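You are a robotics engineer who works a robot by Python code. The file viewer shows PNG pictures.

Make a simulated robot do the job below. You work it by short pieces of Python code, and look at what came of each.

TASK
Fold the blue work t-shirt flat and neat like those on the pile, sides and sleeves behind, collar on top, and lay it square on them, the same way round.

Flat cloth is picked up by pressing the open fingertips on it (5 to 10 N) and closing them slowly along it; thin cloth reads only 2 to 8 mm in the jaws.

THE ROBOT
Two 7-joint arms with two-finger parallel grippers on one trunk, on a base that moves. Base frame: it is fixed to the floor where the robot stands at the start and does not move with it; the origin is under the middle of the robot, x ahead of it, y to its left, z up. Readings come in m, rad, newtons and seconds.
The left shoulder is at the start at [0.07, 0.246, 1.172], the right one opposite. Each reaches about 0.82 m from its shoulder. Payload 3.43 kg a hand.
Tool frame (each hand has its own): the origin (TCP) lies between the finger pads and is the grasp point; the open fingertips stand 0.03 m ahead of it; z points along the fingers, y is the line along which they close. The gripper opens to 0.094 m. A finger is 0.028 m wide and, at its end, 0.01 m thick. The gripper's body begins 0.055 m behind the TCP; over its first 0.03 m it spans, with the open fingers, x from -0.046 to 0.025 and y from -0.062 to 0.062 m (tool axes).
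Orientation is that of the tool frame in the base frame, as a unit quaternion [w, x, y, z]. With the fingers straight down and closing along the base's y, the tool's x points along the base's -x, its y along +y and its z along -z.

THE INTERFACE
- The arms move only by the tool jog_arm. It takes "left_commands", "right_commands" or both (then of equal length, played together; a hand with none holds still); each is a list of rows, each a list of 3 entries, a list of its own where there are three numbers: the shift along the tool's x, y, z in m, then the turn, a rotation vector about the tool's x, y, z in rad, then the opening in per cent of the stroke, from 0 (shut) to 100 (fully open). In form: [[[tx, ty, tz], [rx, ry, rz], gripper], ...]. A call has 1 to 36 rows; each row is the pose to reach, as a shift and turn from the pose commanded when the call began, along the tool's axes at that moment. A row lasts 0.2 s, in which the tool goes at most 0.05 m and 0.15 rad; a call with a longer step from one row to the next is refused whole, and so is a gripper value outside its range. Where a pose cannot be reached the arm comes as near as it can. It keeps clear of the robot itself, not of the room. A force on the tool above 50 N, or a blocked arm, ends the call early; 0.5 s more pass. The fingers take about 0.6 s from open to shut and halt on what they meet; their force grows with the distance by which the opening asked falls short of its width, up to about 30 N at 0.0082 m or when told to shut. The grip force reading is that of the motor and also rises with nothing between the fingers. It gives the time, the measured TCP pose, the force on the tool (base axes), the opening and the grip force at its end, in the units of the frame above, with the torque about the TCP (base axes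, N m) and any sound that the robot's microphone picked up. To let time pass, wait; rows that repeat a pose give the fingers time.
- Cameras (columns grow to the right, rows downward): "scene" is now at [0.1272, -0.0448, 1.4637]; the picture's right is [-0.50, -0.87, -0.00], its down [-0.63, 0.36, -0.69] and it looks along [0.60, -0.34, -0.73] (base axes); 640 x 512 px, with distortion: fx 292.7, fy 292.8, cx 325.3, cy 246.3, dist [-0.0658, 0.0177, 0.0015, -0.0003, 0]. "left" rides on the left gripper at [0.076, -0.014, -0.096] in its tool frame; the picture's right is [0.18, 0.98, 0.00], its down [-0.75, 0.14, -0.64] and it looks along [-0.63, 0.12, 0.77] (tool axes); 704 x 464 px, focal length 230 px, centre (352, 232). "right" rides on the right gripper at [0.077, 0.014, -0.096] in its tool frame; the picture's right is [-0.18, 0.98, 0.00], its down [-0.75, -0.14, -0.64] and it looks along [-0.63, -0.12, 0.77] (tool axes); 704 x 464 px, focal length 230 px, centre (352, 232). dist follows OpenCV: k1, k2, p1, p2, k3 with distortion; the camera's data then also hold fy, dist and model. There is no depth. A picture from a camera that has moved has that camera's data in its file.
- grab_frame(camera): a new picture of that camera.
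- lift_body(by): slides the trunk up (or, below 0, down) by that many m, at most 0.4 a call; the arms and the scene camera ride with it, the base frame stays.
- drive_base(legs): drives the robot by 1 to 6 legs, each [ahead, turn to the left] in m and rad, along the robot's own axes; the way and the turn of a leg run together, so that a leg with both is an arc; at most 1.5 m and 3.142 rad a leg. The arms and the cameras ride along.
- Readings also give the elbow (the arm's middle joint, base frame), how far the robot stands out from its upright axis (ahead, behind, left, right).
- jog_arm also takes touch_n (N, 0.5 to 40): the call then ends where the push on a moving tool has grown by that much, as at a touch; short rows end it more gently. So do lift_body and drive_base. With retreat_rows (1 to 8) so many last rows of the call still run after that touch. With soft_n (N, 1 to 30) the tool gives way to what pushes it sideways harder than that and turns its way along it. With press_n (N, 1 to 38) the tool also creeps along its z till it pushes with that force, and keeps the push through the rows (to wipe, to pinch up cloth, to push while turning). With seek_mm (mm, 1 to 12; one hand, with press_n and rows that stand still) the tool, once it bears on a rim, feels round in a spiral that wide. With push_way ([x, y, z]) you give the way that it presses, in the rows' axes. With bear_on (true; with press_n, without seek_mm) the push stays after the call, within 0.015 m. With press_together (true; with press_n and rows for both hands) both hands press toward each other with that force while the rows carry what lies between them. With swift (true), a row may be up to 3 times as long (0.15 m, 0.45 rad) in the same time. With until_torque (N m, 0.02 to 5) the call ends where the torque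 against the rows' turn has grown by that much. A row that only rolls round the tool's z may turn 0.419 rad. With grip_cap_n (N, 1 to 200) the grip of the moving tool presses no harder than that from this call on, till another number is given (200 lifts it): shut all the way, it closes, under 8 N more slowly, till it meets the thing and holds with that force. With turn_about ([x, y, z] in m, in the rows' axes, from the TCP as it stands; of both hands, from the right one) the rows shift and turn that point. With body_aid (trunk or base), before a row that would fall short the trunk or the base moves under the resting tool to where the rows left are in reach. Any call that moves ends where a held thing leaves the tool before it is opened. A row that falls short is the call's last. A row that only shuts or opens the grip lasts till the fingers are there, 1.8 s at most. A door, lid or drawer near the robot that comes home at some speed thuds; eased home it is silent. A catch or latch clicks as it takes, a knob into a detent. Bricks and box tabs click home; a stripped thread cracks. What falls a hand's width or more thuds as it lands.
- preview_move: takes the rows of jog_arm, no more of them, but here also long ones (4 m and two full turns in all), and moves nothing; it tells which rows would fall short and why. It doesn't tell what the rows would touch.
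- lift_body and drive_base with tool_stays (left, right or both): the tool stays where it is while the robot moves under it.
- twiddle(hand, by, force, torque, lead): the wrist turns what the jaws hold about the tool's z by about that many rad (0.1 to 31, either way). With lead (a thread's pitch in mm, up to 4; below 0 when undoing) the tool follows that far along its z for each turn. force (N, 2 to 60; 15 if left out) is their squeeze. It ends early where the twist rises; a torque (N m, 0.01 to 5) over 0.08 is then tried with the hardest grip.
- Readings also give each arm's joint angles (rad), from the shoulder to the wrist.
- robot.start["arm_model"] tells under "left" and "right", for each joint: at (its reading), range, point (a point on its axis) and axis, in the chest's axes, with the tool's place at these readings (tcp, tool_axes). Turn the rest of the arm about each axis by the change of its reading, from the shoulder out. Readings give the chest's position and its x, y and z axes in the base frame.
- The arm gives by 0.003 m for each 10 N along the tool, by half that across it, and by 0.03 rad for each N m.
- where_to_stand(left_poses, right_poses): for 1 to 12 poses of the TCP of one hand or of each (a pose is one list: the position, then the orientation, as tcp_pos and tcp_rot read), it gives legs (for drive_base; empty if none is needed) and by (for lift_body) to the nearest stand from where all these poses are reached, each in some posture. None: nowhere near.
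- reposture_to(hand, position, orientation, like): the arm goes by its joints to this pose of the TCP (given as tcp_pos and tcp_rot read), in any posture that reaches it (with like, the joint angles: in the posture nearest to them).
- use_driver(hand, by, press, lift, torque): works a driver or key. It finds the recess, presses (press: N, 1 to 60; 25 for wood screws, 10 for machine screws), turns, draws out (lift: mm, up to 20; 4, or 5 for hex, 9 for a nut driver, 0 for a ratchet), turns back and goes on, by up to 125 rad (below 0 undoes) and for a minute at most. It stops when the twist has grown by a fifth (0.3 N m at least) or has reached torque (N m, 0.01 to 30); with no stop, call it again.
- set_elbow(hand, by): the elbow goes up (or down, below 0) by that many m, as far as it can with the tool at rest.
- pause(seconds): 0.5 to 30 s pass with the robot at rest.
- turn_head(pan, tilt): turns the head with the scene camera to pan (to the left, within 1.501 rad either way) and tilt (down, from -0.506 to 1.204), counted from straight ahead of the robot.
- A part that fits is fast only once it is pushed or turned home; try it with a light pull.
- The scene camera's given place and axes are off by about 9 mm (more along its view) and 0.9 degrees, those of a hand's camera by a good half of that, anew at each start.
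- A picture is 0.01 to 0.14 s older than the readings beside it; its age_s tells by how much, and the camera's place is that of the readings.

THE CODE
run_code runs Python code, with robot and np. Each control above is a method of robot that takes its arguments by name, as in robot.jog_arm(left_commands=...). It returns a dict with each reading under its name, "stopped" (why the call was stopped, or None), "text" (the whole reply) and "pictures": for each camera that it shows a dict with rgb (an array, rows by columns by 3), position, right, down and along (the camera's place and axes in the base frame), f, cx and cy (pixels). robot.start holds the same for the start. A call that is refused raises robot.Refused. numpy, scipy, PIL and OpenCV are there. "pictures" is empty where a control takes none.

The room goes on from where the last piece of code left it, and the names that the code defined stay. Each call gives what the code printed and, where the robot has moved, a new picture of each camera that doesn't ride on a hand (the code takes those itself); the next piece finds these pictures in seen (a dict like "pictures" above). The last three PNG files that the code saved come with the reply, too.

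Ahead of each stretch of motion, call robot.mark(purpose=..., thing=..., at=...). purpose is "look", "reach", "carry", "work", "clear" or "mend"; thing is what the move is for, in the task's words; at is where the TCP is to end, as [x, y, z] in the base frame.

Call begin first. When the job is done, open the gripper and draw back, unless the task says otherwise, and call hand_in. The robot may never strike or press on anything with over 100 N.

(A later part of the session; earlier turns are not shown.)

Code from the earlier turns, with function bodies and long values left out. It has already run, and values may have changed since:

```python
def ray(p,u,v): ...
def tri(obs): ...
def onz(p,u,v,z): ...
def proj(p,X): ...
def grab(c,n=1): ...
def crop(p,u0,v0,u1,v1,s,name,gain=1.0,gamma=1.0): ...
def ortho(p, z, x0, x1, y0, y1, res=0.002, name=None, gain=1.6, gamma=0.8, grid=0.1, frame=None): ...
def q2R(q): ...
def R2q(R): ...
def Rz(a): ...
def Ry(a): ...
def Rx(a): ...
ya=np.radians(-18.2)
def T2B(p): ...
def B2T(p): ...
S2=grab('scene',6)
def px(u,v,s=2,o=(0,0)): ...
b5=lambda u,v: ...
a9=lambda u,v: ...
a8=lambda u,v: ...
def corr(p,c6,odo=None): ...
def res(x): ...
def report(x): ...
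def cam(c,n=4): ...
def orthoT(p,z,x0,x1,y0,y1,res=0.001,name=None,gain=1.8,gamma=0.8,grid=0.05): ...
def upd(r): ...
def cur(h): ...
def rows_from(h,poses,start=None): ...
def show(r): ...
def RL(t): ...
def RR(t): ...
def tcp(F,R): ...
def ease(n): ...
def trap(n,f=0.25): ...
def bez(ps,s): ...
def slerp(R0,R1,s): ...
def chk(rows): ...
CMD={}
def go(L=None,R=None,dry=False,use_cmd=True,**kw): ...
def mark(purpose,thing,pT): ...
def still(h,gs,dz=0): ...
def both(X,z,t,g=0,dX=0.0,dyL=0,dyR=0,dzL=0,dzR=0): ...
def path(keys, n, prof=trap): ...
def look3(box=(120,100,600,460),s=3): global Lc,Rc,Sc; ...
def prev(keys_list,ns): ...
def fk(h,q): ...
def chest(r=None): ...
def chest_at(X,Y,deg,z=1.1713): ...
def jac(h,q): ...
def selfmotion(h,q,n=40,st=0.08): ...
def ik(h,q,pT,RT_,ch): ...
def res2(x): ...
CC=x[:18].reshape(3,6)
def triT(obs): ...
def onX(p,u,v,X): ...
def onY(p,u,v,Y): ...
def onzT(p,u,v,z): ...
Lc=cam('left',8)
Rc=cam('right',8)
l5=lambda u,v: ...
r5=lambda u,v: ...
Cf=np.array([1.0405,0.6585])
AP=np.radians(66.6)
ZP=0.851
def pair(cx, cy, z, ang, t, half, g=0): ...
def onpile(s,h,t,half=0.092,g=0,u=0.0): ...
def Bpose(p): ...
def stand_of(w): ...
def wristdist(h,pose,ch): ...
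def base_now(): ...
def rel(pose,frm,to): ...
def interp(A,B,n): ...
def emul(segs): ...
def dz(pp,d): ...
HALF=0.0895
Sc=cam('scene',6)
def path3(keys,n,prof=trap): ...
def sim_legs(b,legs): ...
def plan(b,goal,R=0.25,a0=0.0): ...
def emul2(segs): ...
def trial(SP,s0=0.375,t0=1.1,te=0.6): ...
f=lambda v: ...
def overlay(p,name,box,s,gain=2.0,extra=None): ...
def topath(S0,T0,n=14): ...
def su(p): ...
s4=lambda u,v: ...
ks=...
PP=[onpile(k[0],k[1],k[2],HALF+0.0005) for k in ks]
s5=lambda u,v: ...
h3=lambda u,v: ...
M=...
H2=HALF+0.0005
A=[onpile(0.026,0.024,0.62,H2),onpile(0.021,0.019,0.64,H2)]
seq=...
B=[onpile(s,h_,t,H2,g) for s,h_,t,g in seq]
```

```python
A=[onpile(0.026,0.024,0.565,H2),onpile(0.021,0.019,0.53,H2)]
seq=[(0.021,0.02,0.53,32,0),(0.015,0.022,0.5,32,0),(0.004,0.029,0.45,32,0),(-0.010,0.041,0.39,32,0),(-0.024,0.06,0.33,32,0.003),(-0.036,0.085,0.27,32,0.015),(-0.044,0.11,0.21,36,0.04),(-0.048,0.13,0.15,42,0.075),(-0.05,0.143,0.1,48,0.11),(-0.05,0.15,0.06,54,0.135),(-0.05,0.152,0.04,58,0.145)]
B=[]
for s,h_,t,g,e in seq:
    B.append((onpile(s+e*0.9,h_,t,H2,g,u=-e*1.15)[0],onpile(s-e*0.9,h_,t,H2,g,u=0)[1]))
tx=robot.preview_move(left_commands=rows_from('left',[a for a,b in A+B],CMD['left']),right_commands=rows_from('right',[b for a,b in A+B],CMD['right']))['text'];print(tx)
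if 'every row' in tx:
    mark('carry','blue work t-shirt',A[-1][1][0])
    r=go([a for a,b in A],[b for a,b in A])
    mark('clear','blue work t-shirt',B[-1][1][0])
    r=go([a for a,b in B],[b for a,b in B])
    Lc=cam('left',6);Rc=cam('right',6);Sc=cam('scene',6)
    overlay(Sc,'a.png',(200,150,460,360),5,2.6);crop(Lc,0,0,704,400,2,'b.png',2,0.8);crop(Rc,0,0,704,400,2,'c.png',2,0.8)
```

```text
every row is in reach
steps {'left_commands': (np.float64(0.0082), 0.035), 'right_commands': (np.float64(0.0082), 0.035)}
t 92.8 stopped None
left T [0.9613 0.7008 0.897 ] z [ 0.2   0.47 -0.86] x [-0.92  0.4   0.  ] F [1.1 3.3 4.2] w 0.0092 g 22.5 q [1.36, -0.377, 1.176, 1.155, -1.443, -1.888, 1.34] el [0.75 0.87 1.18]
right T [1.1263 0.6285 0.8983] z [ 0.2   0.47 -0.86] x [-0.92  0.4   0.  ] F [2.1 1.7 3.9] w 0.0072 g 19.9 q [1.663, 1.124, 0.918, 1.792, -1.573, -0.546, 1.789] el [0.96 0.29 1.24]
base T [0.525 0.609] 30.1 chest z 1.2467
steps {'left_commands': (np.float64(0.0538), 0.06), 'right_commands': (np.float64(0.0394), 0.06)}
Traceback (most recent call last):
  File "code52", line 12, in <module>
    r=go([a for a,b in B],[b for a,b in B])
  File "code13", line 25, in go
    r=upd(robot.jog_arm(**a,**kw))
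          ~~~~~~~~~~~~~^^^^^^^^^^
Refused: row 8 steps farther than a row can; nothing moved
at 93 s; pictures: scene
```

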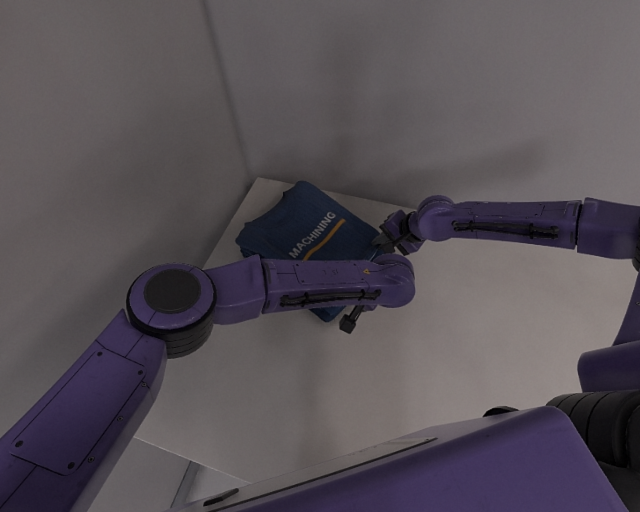

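```python
seq=[(0.021,0.024,0.53,16,0),(0.020,0.028,0.52,32,0),(0.013,0.030,0.49,32,0),(0.002,0.035,0.45,32,0),(-0.011,0.045,0.39,32,0),(-0.024,0.062,0.33,32,0.003),(-0.036,0.085,0.27,32,0.012),(-0.044,0.108,0.22,36,0.03),(-0.048,0.127,0.17,40,0.055),(-0.05,0.14,0.12,45,0.082),(-0.05,0.147,0.08,50,0.108),(-0.05,0.151,0.05,55,0.13),(-0.05,0.152,0.04,58,0.142)]
B=[(onpile(s+e*0.9,h_,t,H2,g,u=-e*1.15)[0],onpile(s-e*0.9,h_,t,H2,g,u=0)[1]) for s,h_,t,g,e in seq]
mark('clear','blue work t-shirt',B[-1][1][0])
r=go([a for a,b in B],[b for a,b in B])
Lc=cam('left',6);Rc=cam('right',6);Sc=cam('scene',6)
overlay(Sc,'a.png',(200,150,460,360),5,2.6);crop(Lc,0,0,704,400,2,'b.png',2,0.8);crop(Rc,0,0,704,400,2,'c.png',2,0.8)
```

```text
steps {'left_commands': (np.float64(0.0413), 0.06), 'right_commands': (np.float64(0.0326), 0.06)}
t 96.0 stopped None
left T [0.839  0.8288 1.0329] z [ 0.02  0.04 -1.  ] x [-0.92  0.4  -0.  ] F [ 0.2 -0.6  0.3] w 0.0543 g 0.0 q [1.52, 0.513, 1.546, 2.054, -1.056, -1.909, 1.229] el [0.64 1.09 1.23]
right T [1.0521 0.4578 1.0329] z [ 0.02  0.03 -1.  ] x [-0.92  0.4  -0.  ] F [ 0.4  0.4 -0.3] w 0.0545 g 0.1 q [2.161, 1.693, 0.935, 2.183, -1.065, -1.855, 2.032] el [0.85 0.18 1.23]
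base T [0.525 0.609] 30.1 chest z 1.2469
at 96 s; pictures: scene, a.png, b.png, c.png
```

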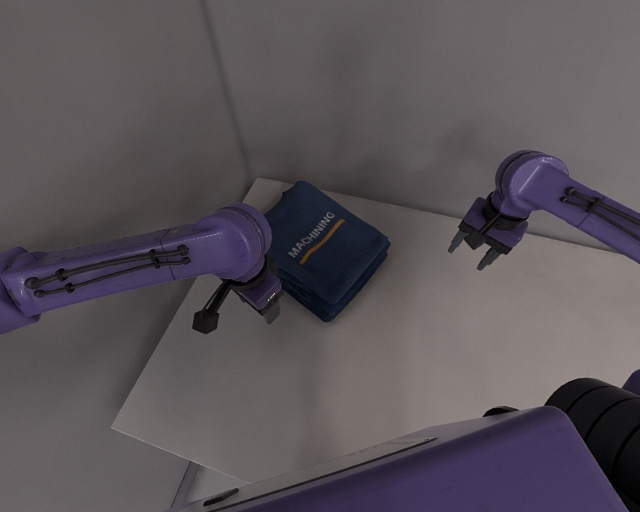

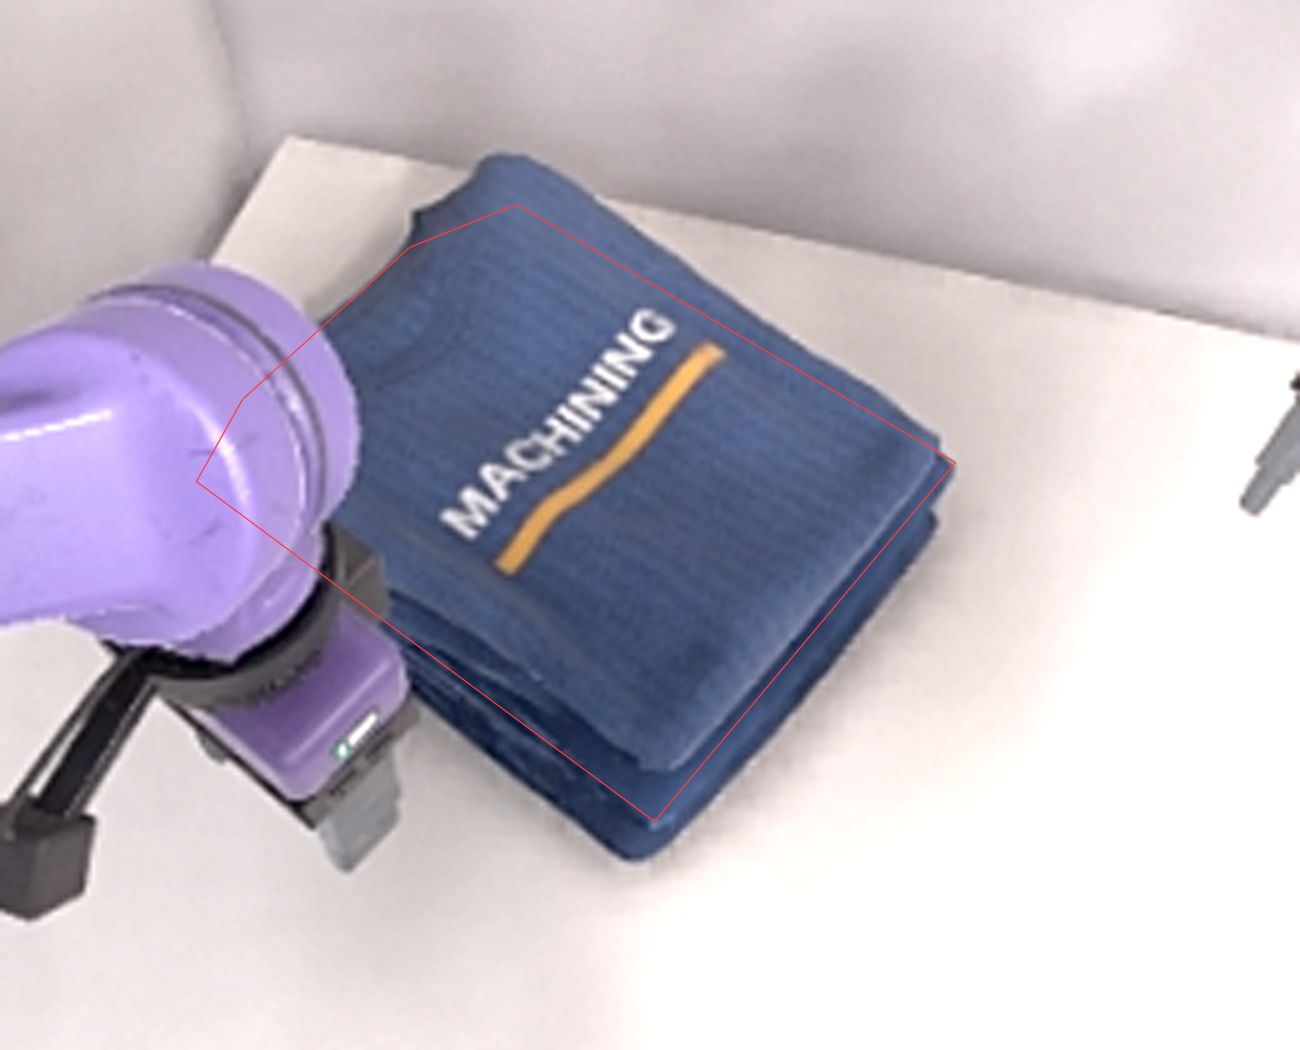

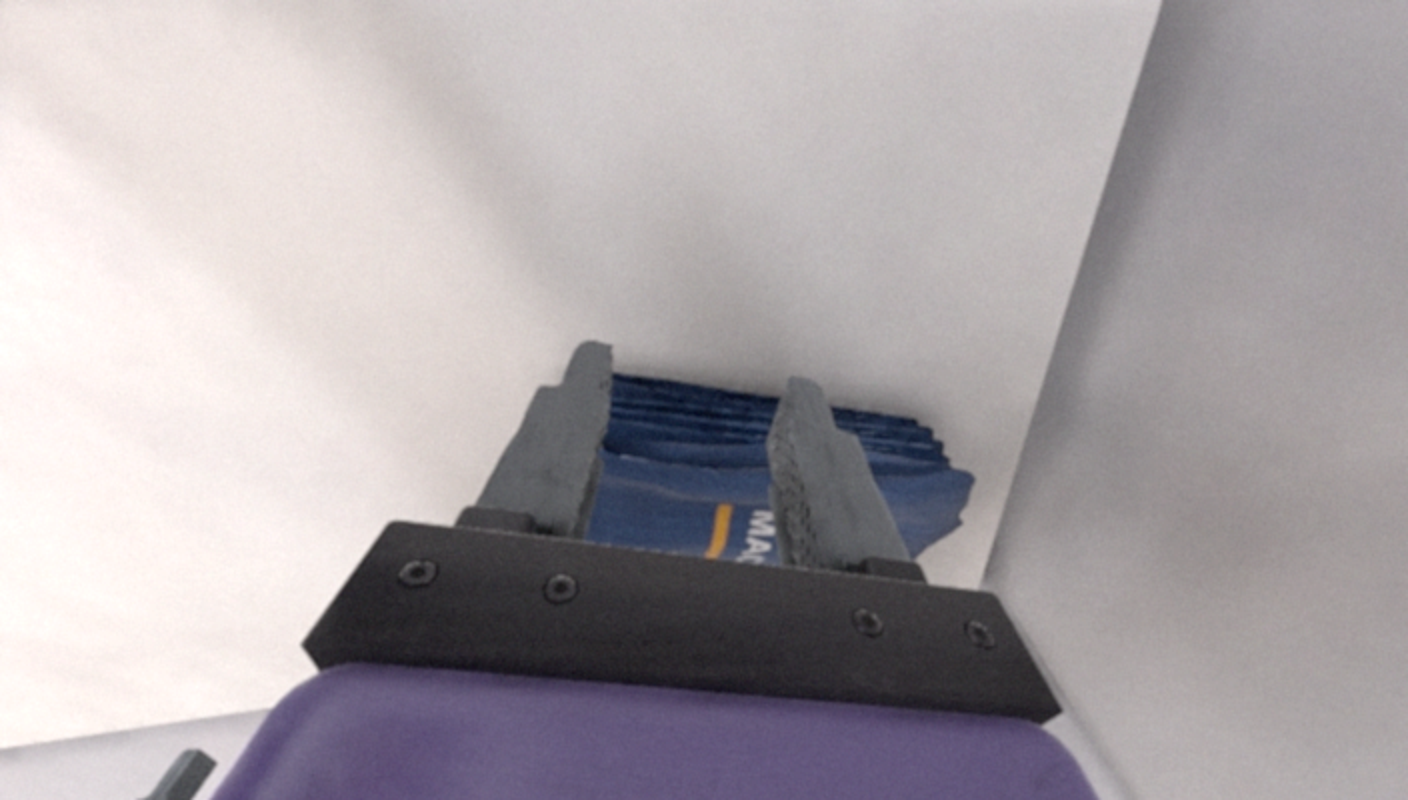

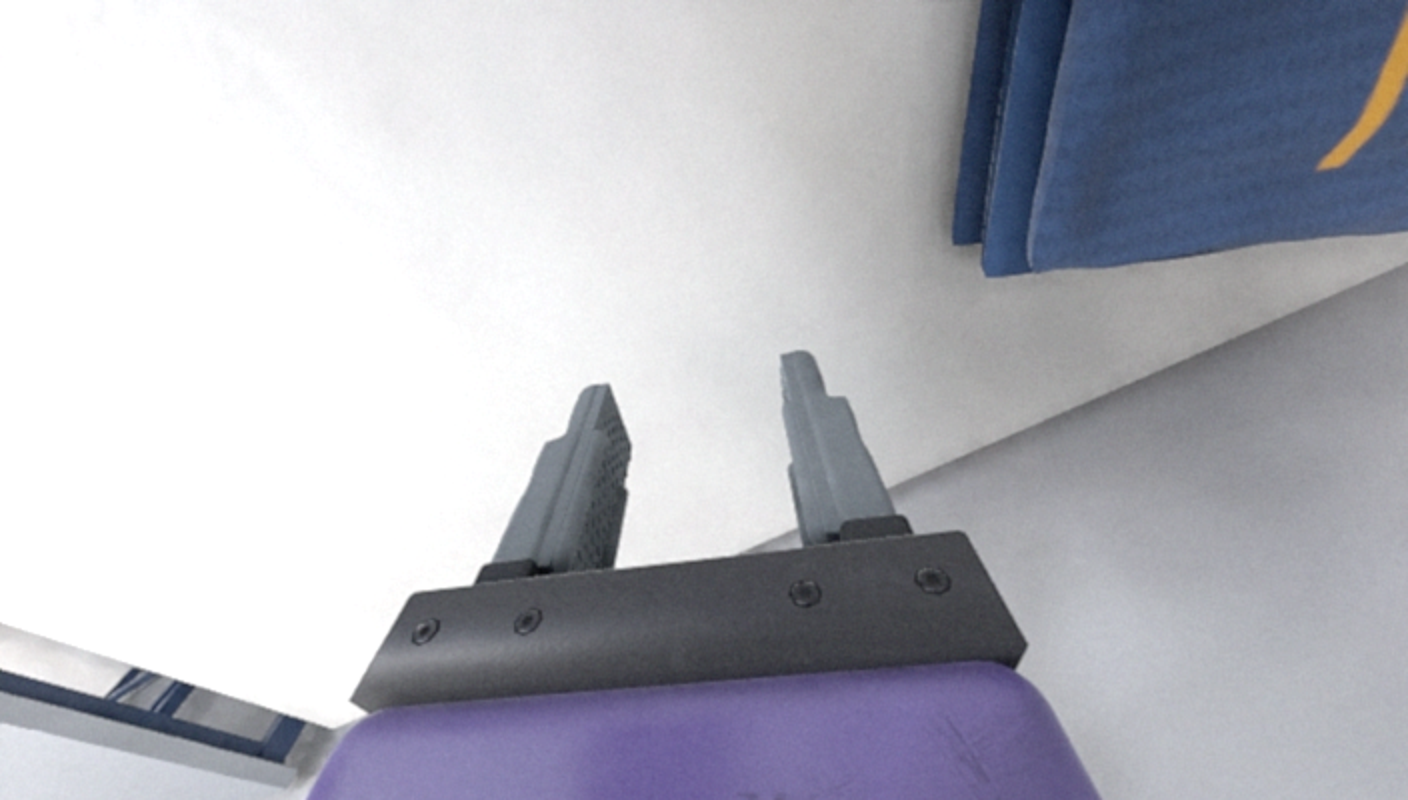

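```python
print(r['text'])
crop(Sc,240,165,410,335,7,'a.png',3.2,0.9);crop(Lc,290,170,510,295,6,'b.png',2.8,0.9);crop(Rc,450,0,704,160,5,'c.png',2.0,0.9)
# wall corner line from two scene views
def plane(p,a,b):
    o,d1=ray(p,*a);_,d2=ray(p,*b);n=np.cross(d1,d2);return B2T(o),B2T(n/np.linalg.norm(n))
o1,n1=plane(Sc,(205,5),(245,160));o2,n2=plane(corr(S2,CC[0]),px(100,140),px(185,250))
Aw=np.array([n1[:2],n2[:2]]);print('wall corner',np.linalg.solve(Aw,[n1@o1-n1[2]*1.0,n2@o2-n2[2]*1.0]))
```

```text
t: 96.0
left_tcp_pos: [1.0559, 0.5253, 1.0329]
left_tcp_rot: [0.009, 0.355, 0.935, 0.02]
left_contact_force: [0.0, -0.6, 0.3]
left_torque: [0.07, -0.01, -0.01]
left_width: 0.0543
left_grip_force: 0.0
left_joint angles: [1.52, 0.513, 1.546, 2.054, -1.056, -1.909, 1.229]
left_elbow: [0.944, 0.838, 1.233]
right_tcp_pos: [1.1425, 0.1063, 1.0329]
right_tcp_rot: [0.008, 0.355, 0.935, 0.017]
right_contact_force: [0.5, 0.3, -0.3]
right_torque: [-0.05, 0.07, -0.01]
right_width: 0.0545
right_grip_force: 0.1
right_joint angles: [2.161, 1.693, 0.935, 2.183, -1.065, -1.855, 2.032]
right_elbow: [0.8649, -0.096, 1.226]
left joints allow a turn about the tool's z of: [4.712, -2.967]
right joints allow a turn about the tool's z of: [0.873, -5.061]
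trunk travel left (down, up): [-0.826, 0.014]
robot x, y, heading: [0.6886, 0.4148, 0.208]
stands out: [0.44, 0.27, 0.42, 0.6]
chest position: [0.6883, 0.4149, 1.2469]
chest axes: [[0.9793, 0.2023, -0.0004], [-0.2023, 0.9793, 0.0004], [0.0004, -0.0003, 1.0]]
head pan, tilt: [-0.251, 0.949]
wall corner [1.3809201  1.13642882]
at 96 s; pictures: a.png, b.png, c.png
```

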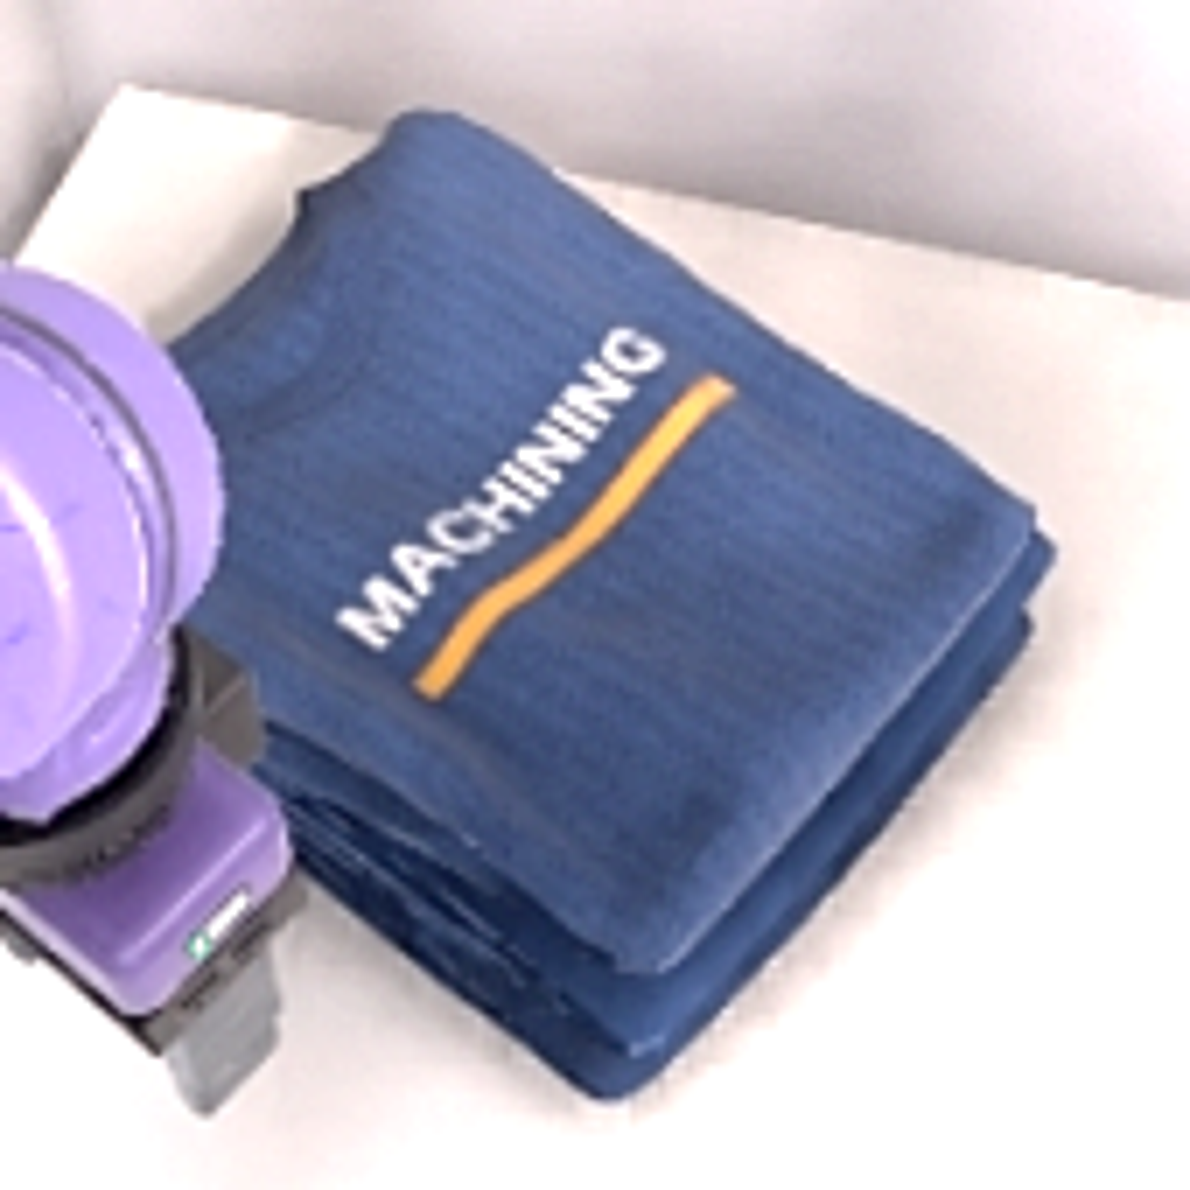

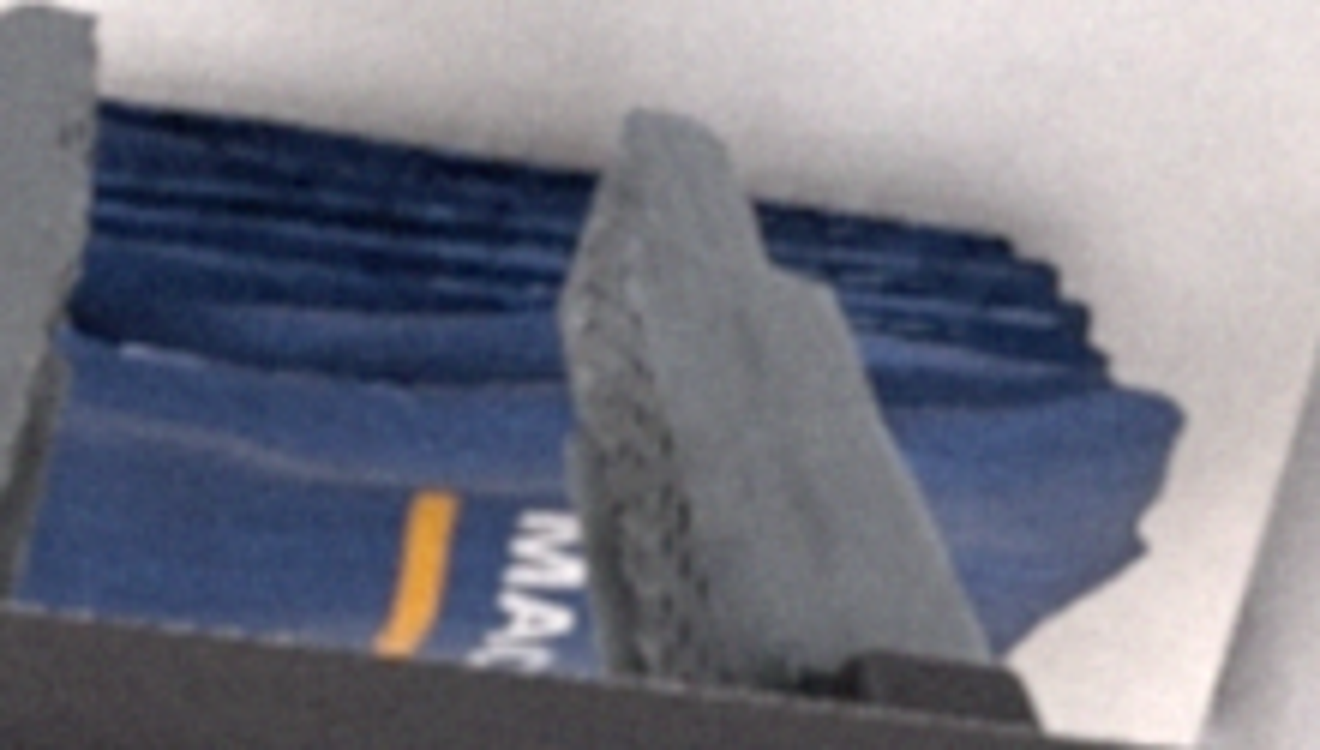

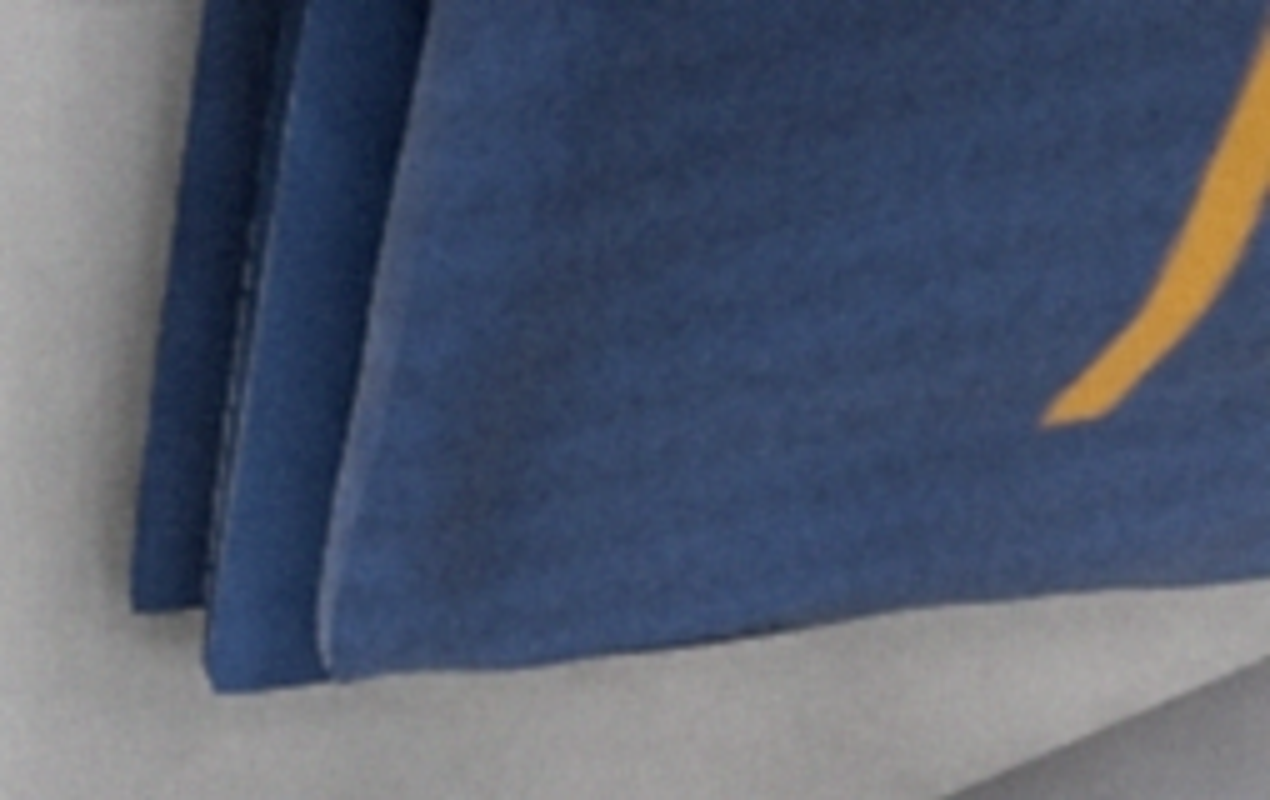

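```python
s7=lambda u,v:px(u,v,7,(240,165));l6=lambda u,v:px(u,v,6,(290,170));r5=lambda u,v:px(u,v,5,(450,0))
M=dict(foldF=[(Sc,*s7(1034,510)),(Rc,*r5(328,678))],barF=[(Sc,*s7(724,384)),(Rc,*r5(1075,421))],barN=[(Sc,*s7(425,691)),(Lc,*l6(437,492))],M=[(Sc,*s7(352,630)),(Lc,*l6(548,513))],pileFF=[(Sc,*s7(1056,548)),(Rc,*r5(212,690))])
for nm,obs in M.items():
    X,e=triT(obs);print(nm,su(X),e)
for h_ in(0.015,0.025,0.035):
    print(h_,'foldN',su(onzT(Sc,*s7(650,975),ZP+h_)),'shF',su(onzT(Sc,*s7(410,110),ZP+h_)),'neckF',su(onzT(Sc,*s7(297,192),ZP+h_)),'shN',su(onzT(Lc,*l6(1185,410),ZP+h_)),'neckN',su(onzT(Lc,*l6(1147,549),ZP+h_)))
def pile_ortho(p,h_,name):
    c=T2B([Cf[0],Cf[1],0]);return ortho(p,ZP+h_,-0.08,0.42,-0.22,0.22,0.0005,name,3.0,0.9,0.05,frame=((c[0],c[1]),ya+AP))
pile_ortho(Sc,0.027,'a.png');
crop(Sc,0,200,260,512,4,'b.png',2.2,0.9)
```

```text
foldF [0.008 0.126 0.02 ] [0.0012, 0.0012]
barF [0.138 0.099 0.026] [0.0002, 0.0002]
barN [ 0.137 -0.084  0.025] [0.0007, 0.0007]
M [ 0.169 -0.084  0.031] [0.0036, 0.0036]
pileFF [-0.002  0.135 -0.008] [0.0014, 0.0014]
0.015 foldN [ 0.01  -0.116  0.015] shF [0.35  0.149 0.015] neckF [0.355 0.078 0.015] shN [ 0.332 -0.133  0.015] neckN [ 0.352 -0.081  0.015]
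0.025 foldN [ 0.007 -0.12   0.025] shF [0.343 0.141 0.025] neckF [0.347 0.072 0.025] shN [ 0.322 -0.141  0.025] neckN [ 0.342 -0.091  0.025]
0.035 foldN [ 0.005 -0.124  0.035] shF [0.335 0.132 0.035] neckF [0.339 0.065 0.035] shN [ 0.311 -0.148  0.035] neckN [ 0.33  -0.1    0.035]
at 96 s; pictures: a.png, b.png
```

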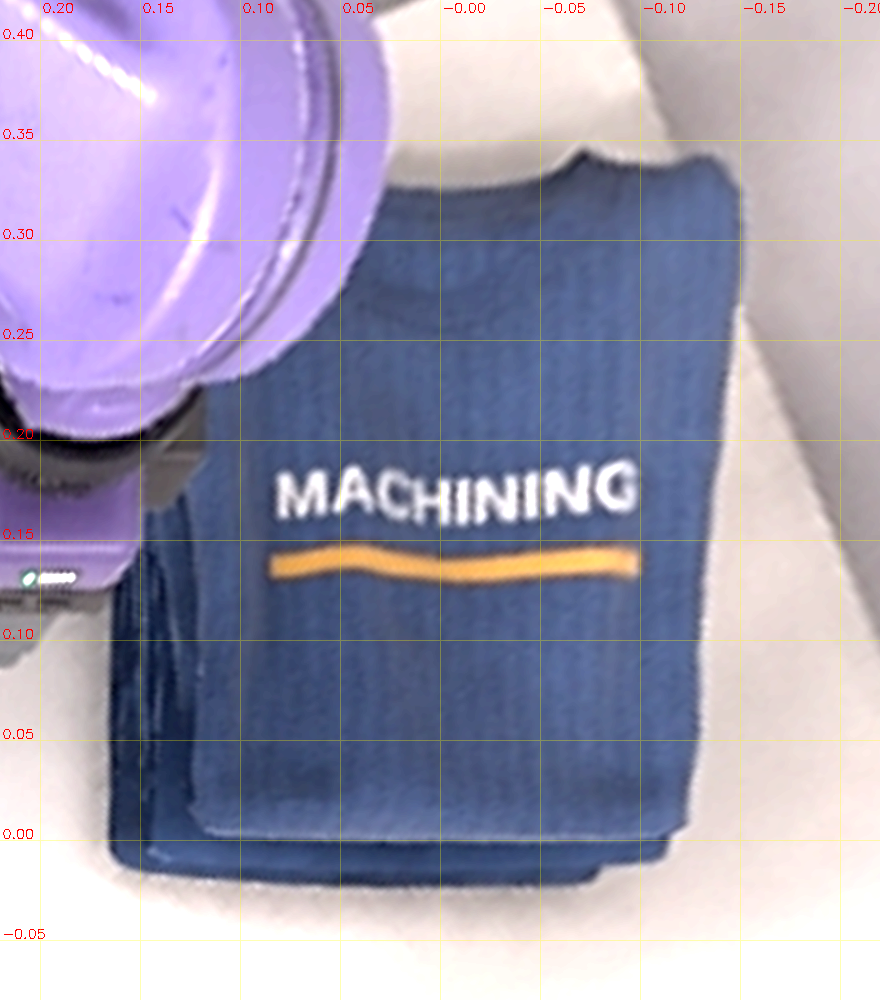

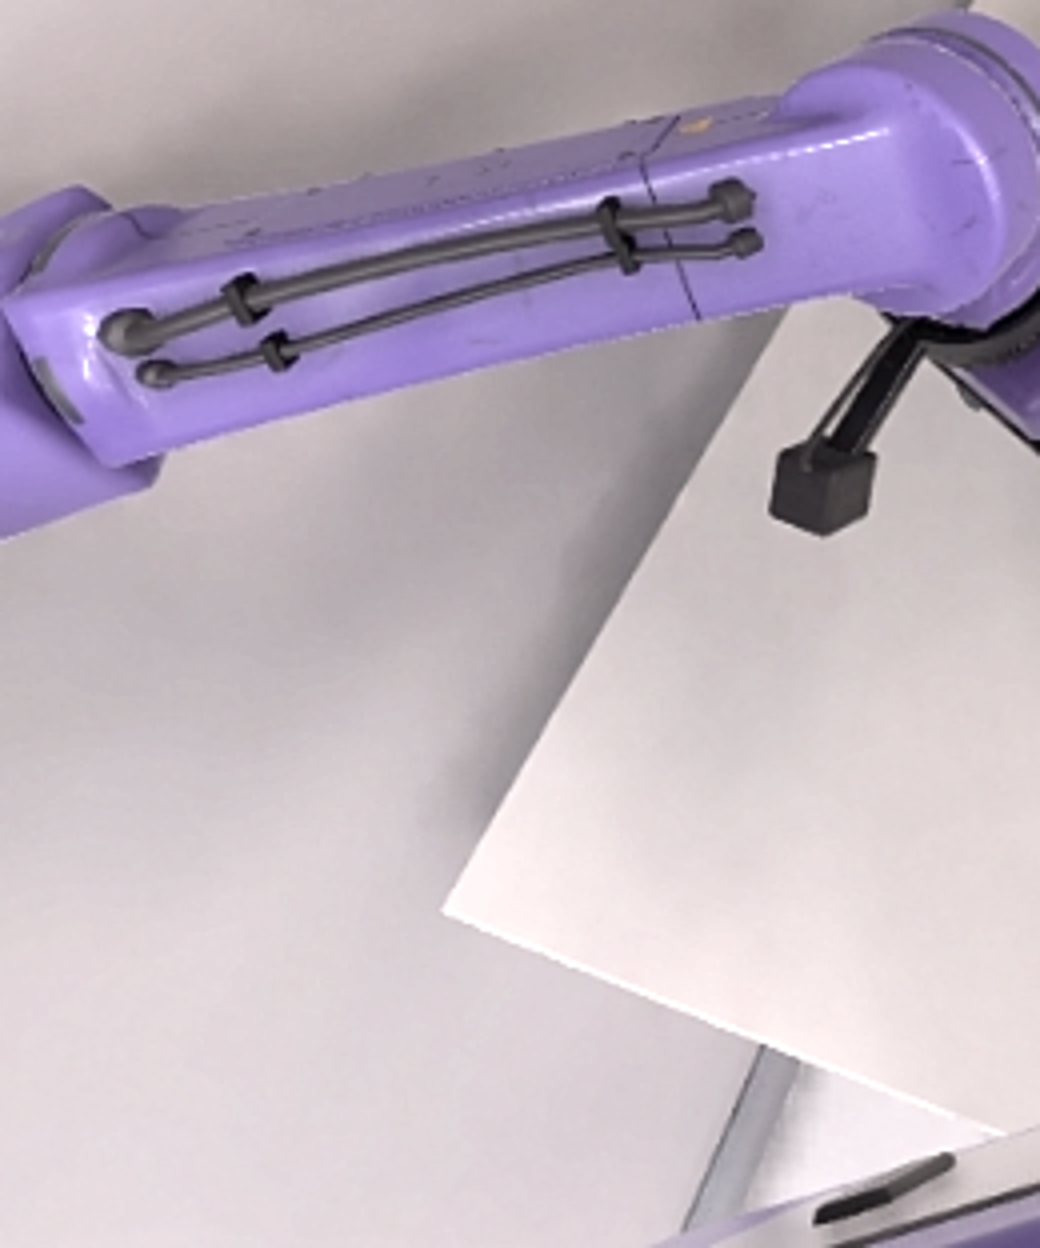

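```python
c4=lambda u,v:px(u,v,4,(0,200))
for uv in[(803,1060),(745,1225)]: print('floor line',onzT(Sc,*c4(*uv),0.0))
for uv in[(764,1046),(686,1226)]: print('top line',[onzT(Sc,*c4(*uv),z) for z in(0.06,0.08,0.1)])
print('elbow',B2T(r['left_elbow']).round(3),'cmd-meas',(CMD['left'][0]-cur('left')[0]).round(4))
bn=base_now()
for legs in([[-0.2,-0.45]],[[-0.25,-0.5]]):
    tr=sim_legs(bn,legs)
    print([rel((B2T(r['left_elbow']),np.eye(3),0),bn,b_)[0][:2].round(2).tolist() for b_ in tr[::3]],tr[-1].round(2),[rel((*cur(h),0),bn,tr[-1])[0].round(2) for h in('left','right')])
```

```text
floor line [0.447 1.146 0.   ]
floor line [0.306 1.138 0.   ]
top line [array([0.455, 1.171, 0.06 ]), array([0.458, 1.164, 0.08 ]), array([0.46 , 1.157, 0.1  ])]
top line [array([0.304, 1.174, 0.06 ]), array([0.309, 1.167, 0.08 ]), array([0.314, 1.16 , 0.1  ])]
elbow [0.635 1.091 1.233] cmd-meas [-0.0006  0.0006  0.0001]
[[0.64, 1.08], [0.65, 1.03], [0.65, 0.98], [0.64, 0.94]] [0.34 0.55 4.33] [array([0.71, 0.61, 1.03]), array([0.74, 0.18, 1.03])]
[[0.64, 1.07], [0.64, 1.02], [0.63, 0.96], [0.61, 0.91]] [0.29 0.54 1.47] [array([0.67, 0.58, 1.03]), array([0.68, 0.16, 1.03])]
at 96 s; pictures: none, as the robot has not moved
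```

```python
mark('clear','blue work t-shirt',[0.67,0.58,1.03])
r=upd(robot.drive_base(legs=[[-0.25,-0.5]]));show(r);CMD.clear()
mark('look','pile of folded t-shirts',cur('left')[0])
r=upd(robot.turn_head(pan=0.3,tilt=0.75))
Sp=Sc
Sc=cam('scene',6);Lc=cam('left',6)
uv=proj(Sc,T2B([1.11,0.82,0.86]));u0,v0=int(uv[0])-80,int(uv[1])-65
crop(Sc,u0,v0,u0+160,v0+130,8,'a.png',2.8,0.9);crop(Lc,0,0,704,464,2,'b.png',2,0.8);print(u0,v0)
```

```text
t 98.7 stopped None
left T [0.6634 0.5871 1.0323] z [ 0.03  0.03 -1.  ] x [-0.63  0.78  0.  ] F [-0.4  0.1 -0.6] w 0.0543 g 0.0 q [1.52, 0.51, 1.545, 2.049, -1.052, -1.908, 1.225] el [0.6  0.91 1.23]
right T [0.6805 0.1599 1.033 ] z [ 0.03  0.02 -1.  ] x [-0.63  0.78 -0.  ] F [0.  0.5 0. ] w 0.0545 g 0.0 q [2.161, 1.691, 0.935, 2.182, -1.065, -1.854, 2.03] el [0.37 0.01 1.23]
base T [0.283 0.535] 2.6 chest z 1.2469
241 177
at 100 s; pictures: scene, a.png, b.png
```

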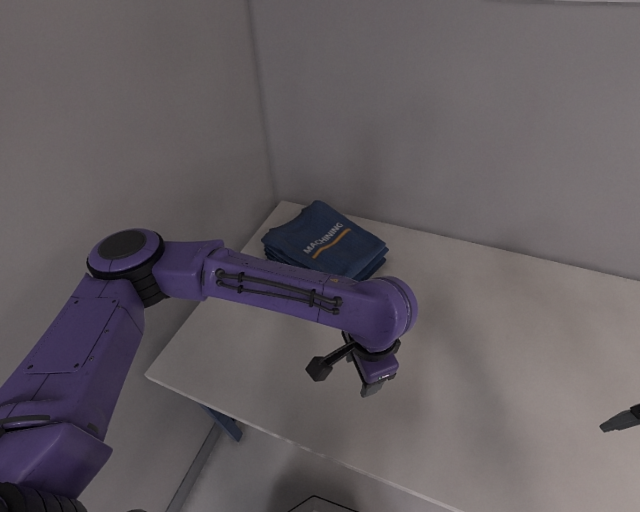

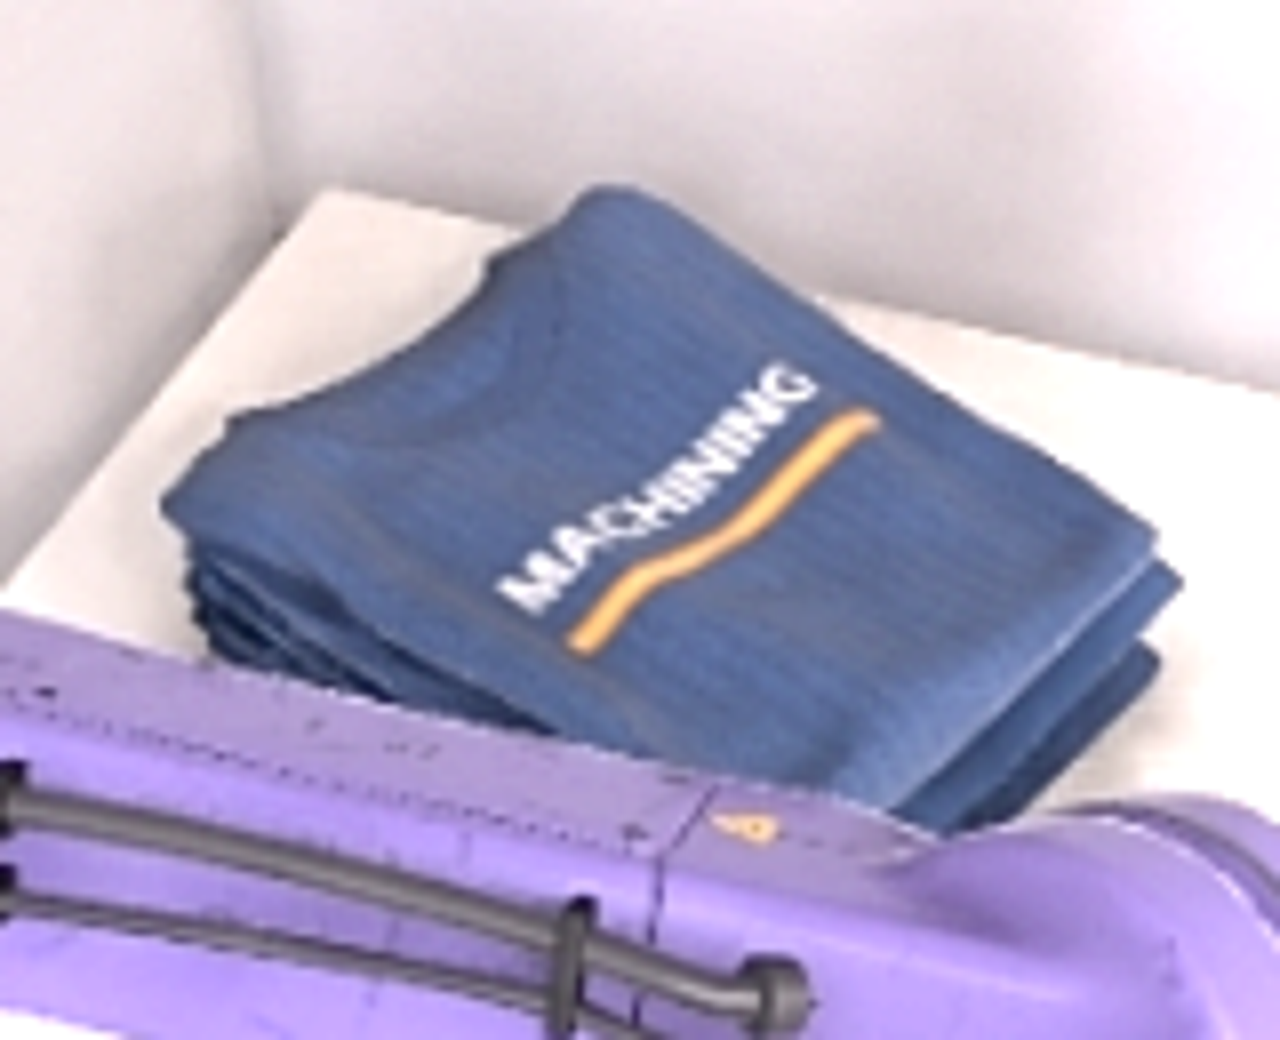

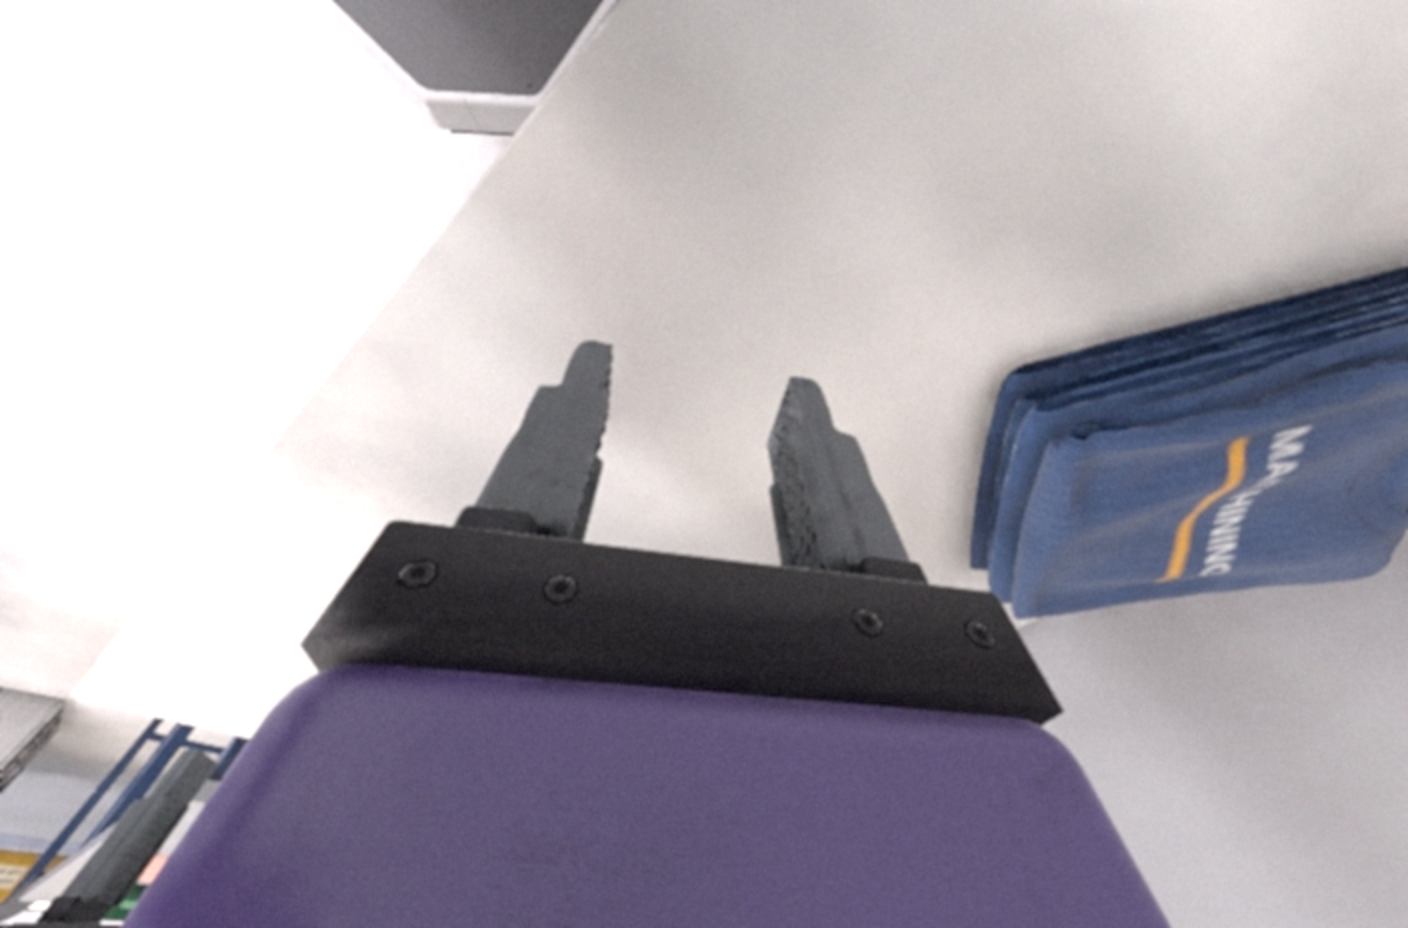

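```python
s8=lambda u,v:px(u,v,8,(241,177))
M=dict(shF=[(Sp,*s7(420,110)),(Sc,*s8(607,185)),(Lc,*px(1378,573))],neckF=[(Sp,*s7(297,192)),(Sc,*s8(484,260))],barF=[(Sp,*s7(724,384)),(Sc,*s8(868,415)),(Lc,*px(1168,580))],barN=[(Sp,*s7(425,691)),(Sc,*s8(577,650)),(Lc,*px(1240,438))],foldF=[(Sp,*s7(1034,510)),(Sc,*s8(1158,531)),(Lc,*px(1018,616))],pileFF=[(Sp,*s7(1056,548)),(Sc,*s8(1185,582))])
for nm,obs in M.items():
    X,e=triT(obs);print(nm,su(X),e)
crop(Lc,470,120,704,320,6,'b.png',2.4,0.9)
```

```text
shF [0.324 0.13  0.043] [0.0016, 0.0005, 0.002]
neckF [0.364 0.086 0.004] [0.0003, 0.0003]
barF [0.136 0.092 0.033] [0.0023, 0.0006, 0.0029]
barN [ 0.137 -0.084  0.026] [0.0003, 0.0006, 0.0005]
foldF [0.009 0.122 0.026] [0.0013, 0.0009, 0.0021]
pileFF [-0.001  0.136 -0.007] [0.0004, 0.0004]
at 100 s; pictures: b.png
```

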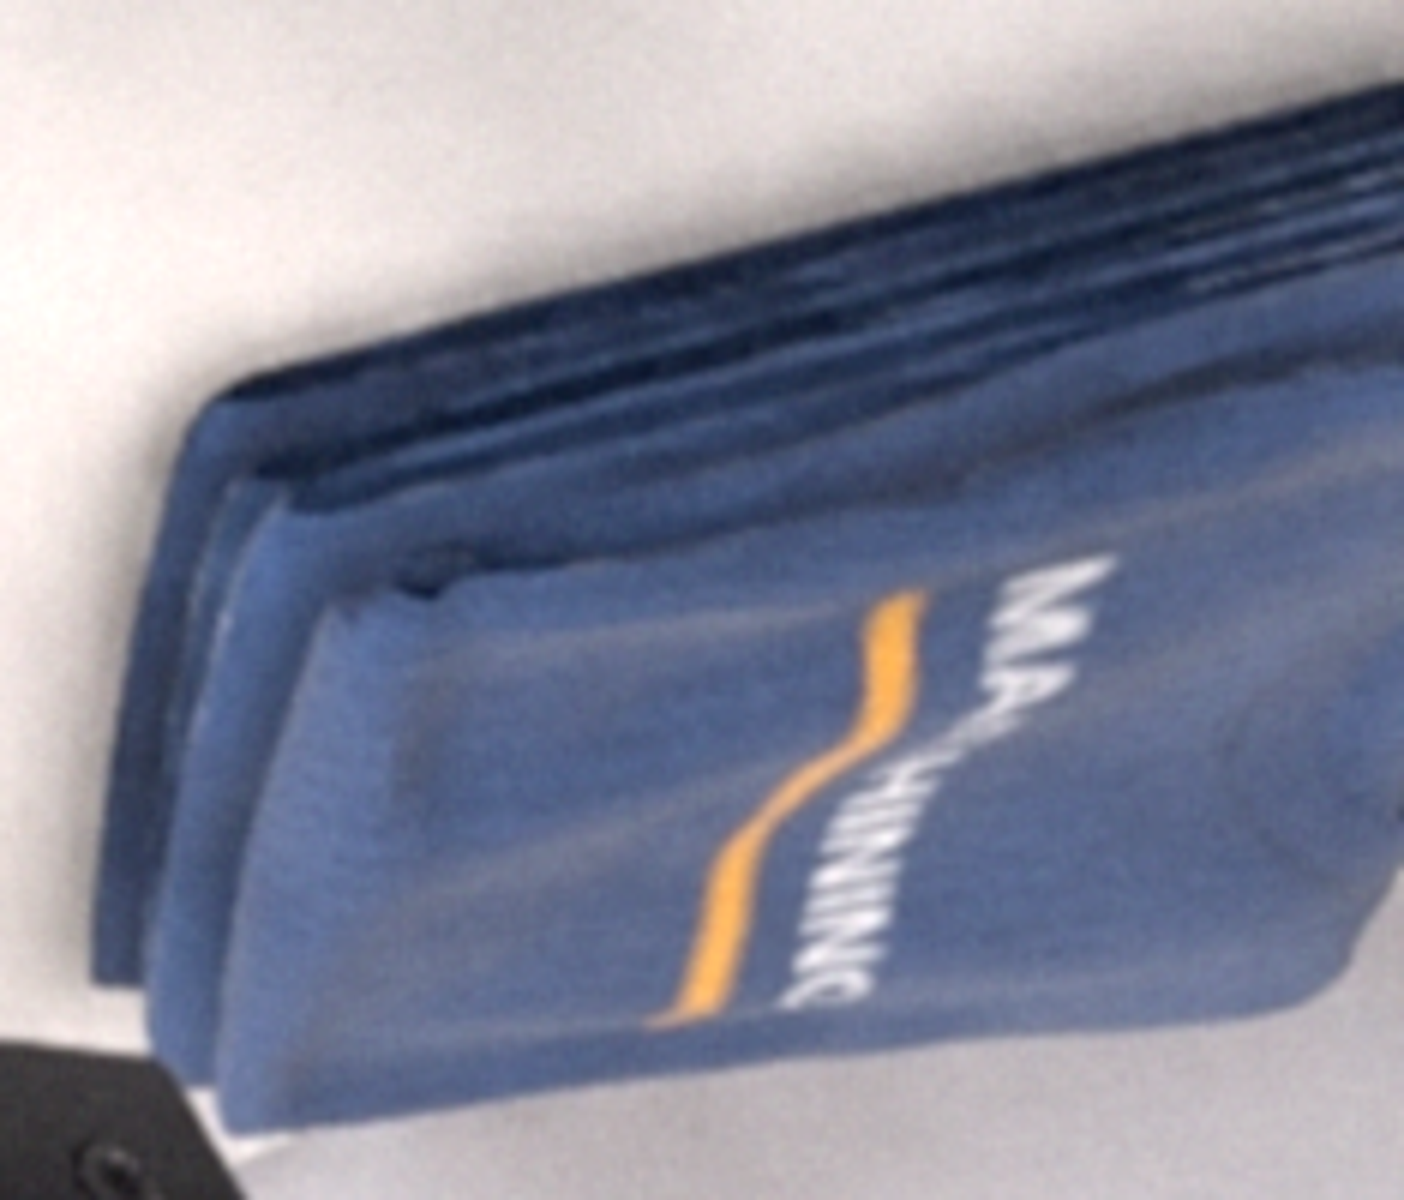

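Request:
hand_in()

```text
Handed in.
```

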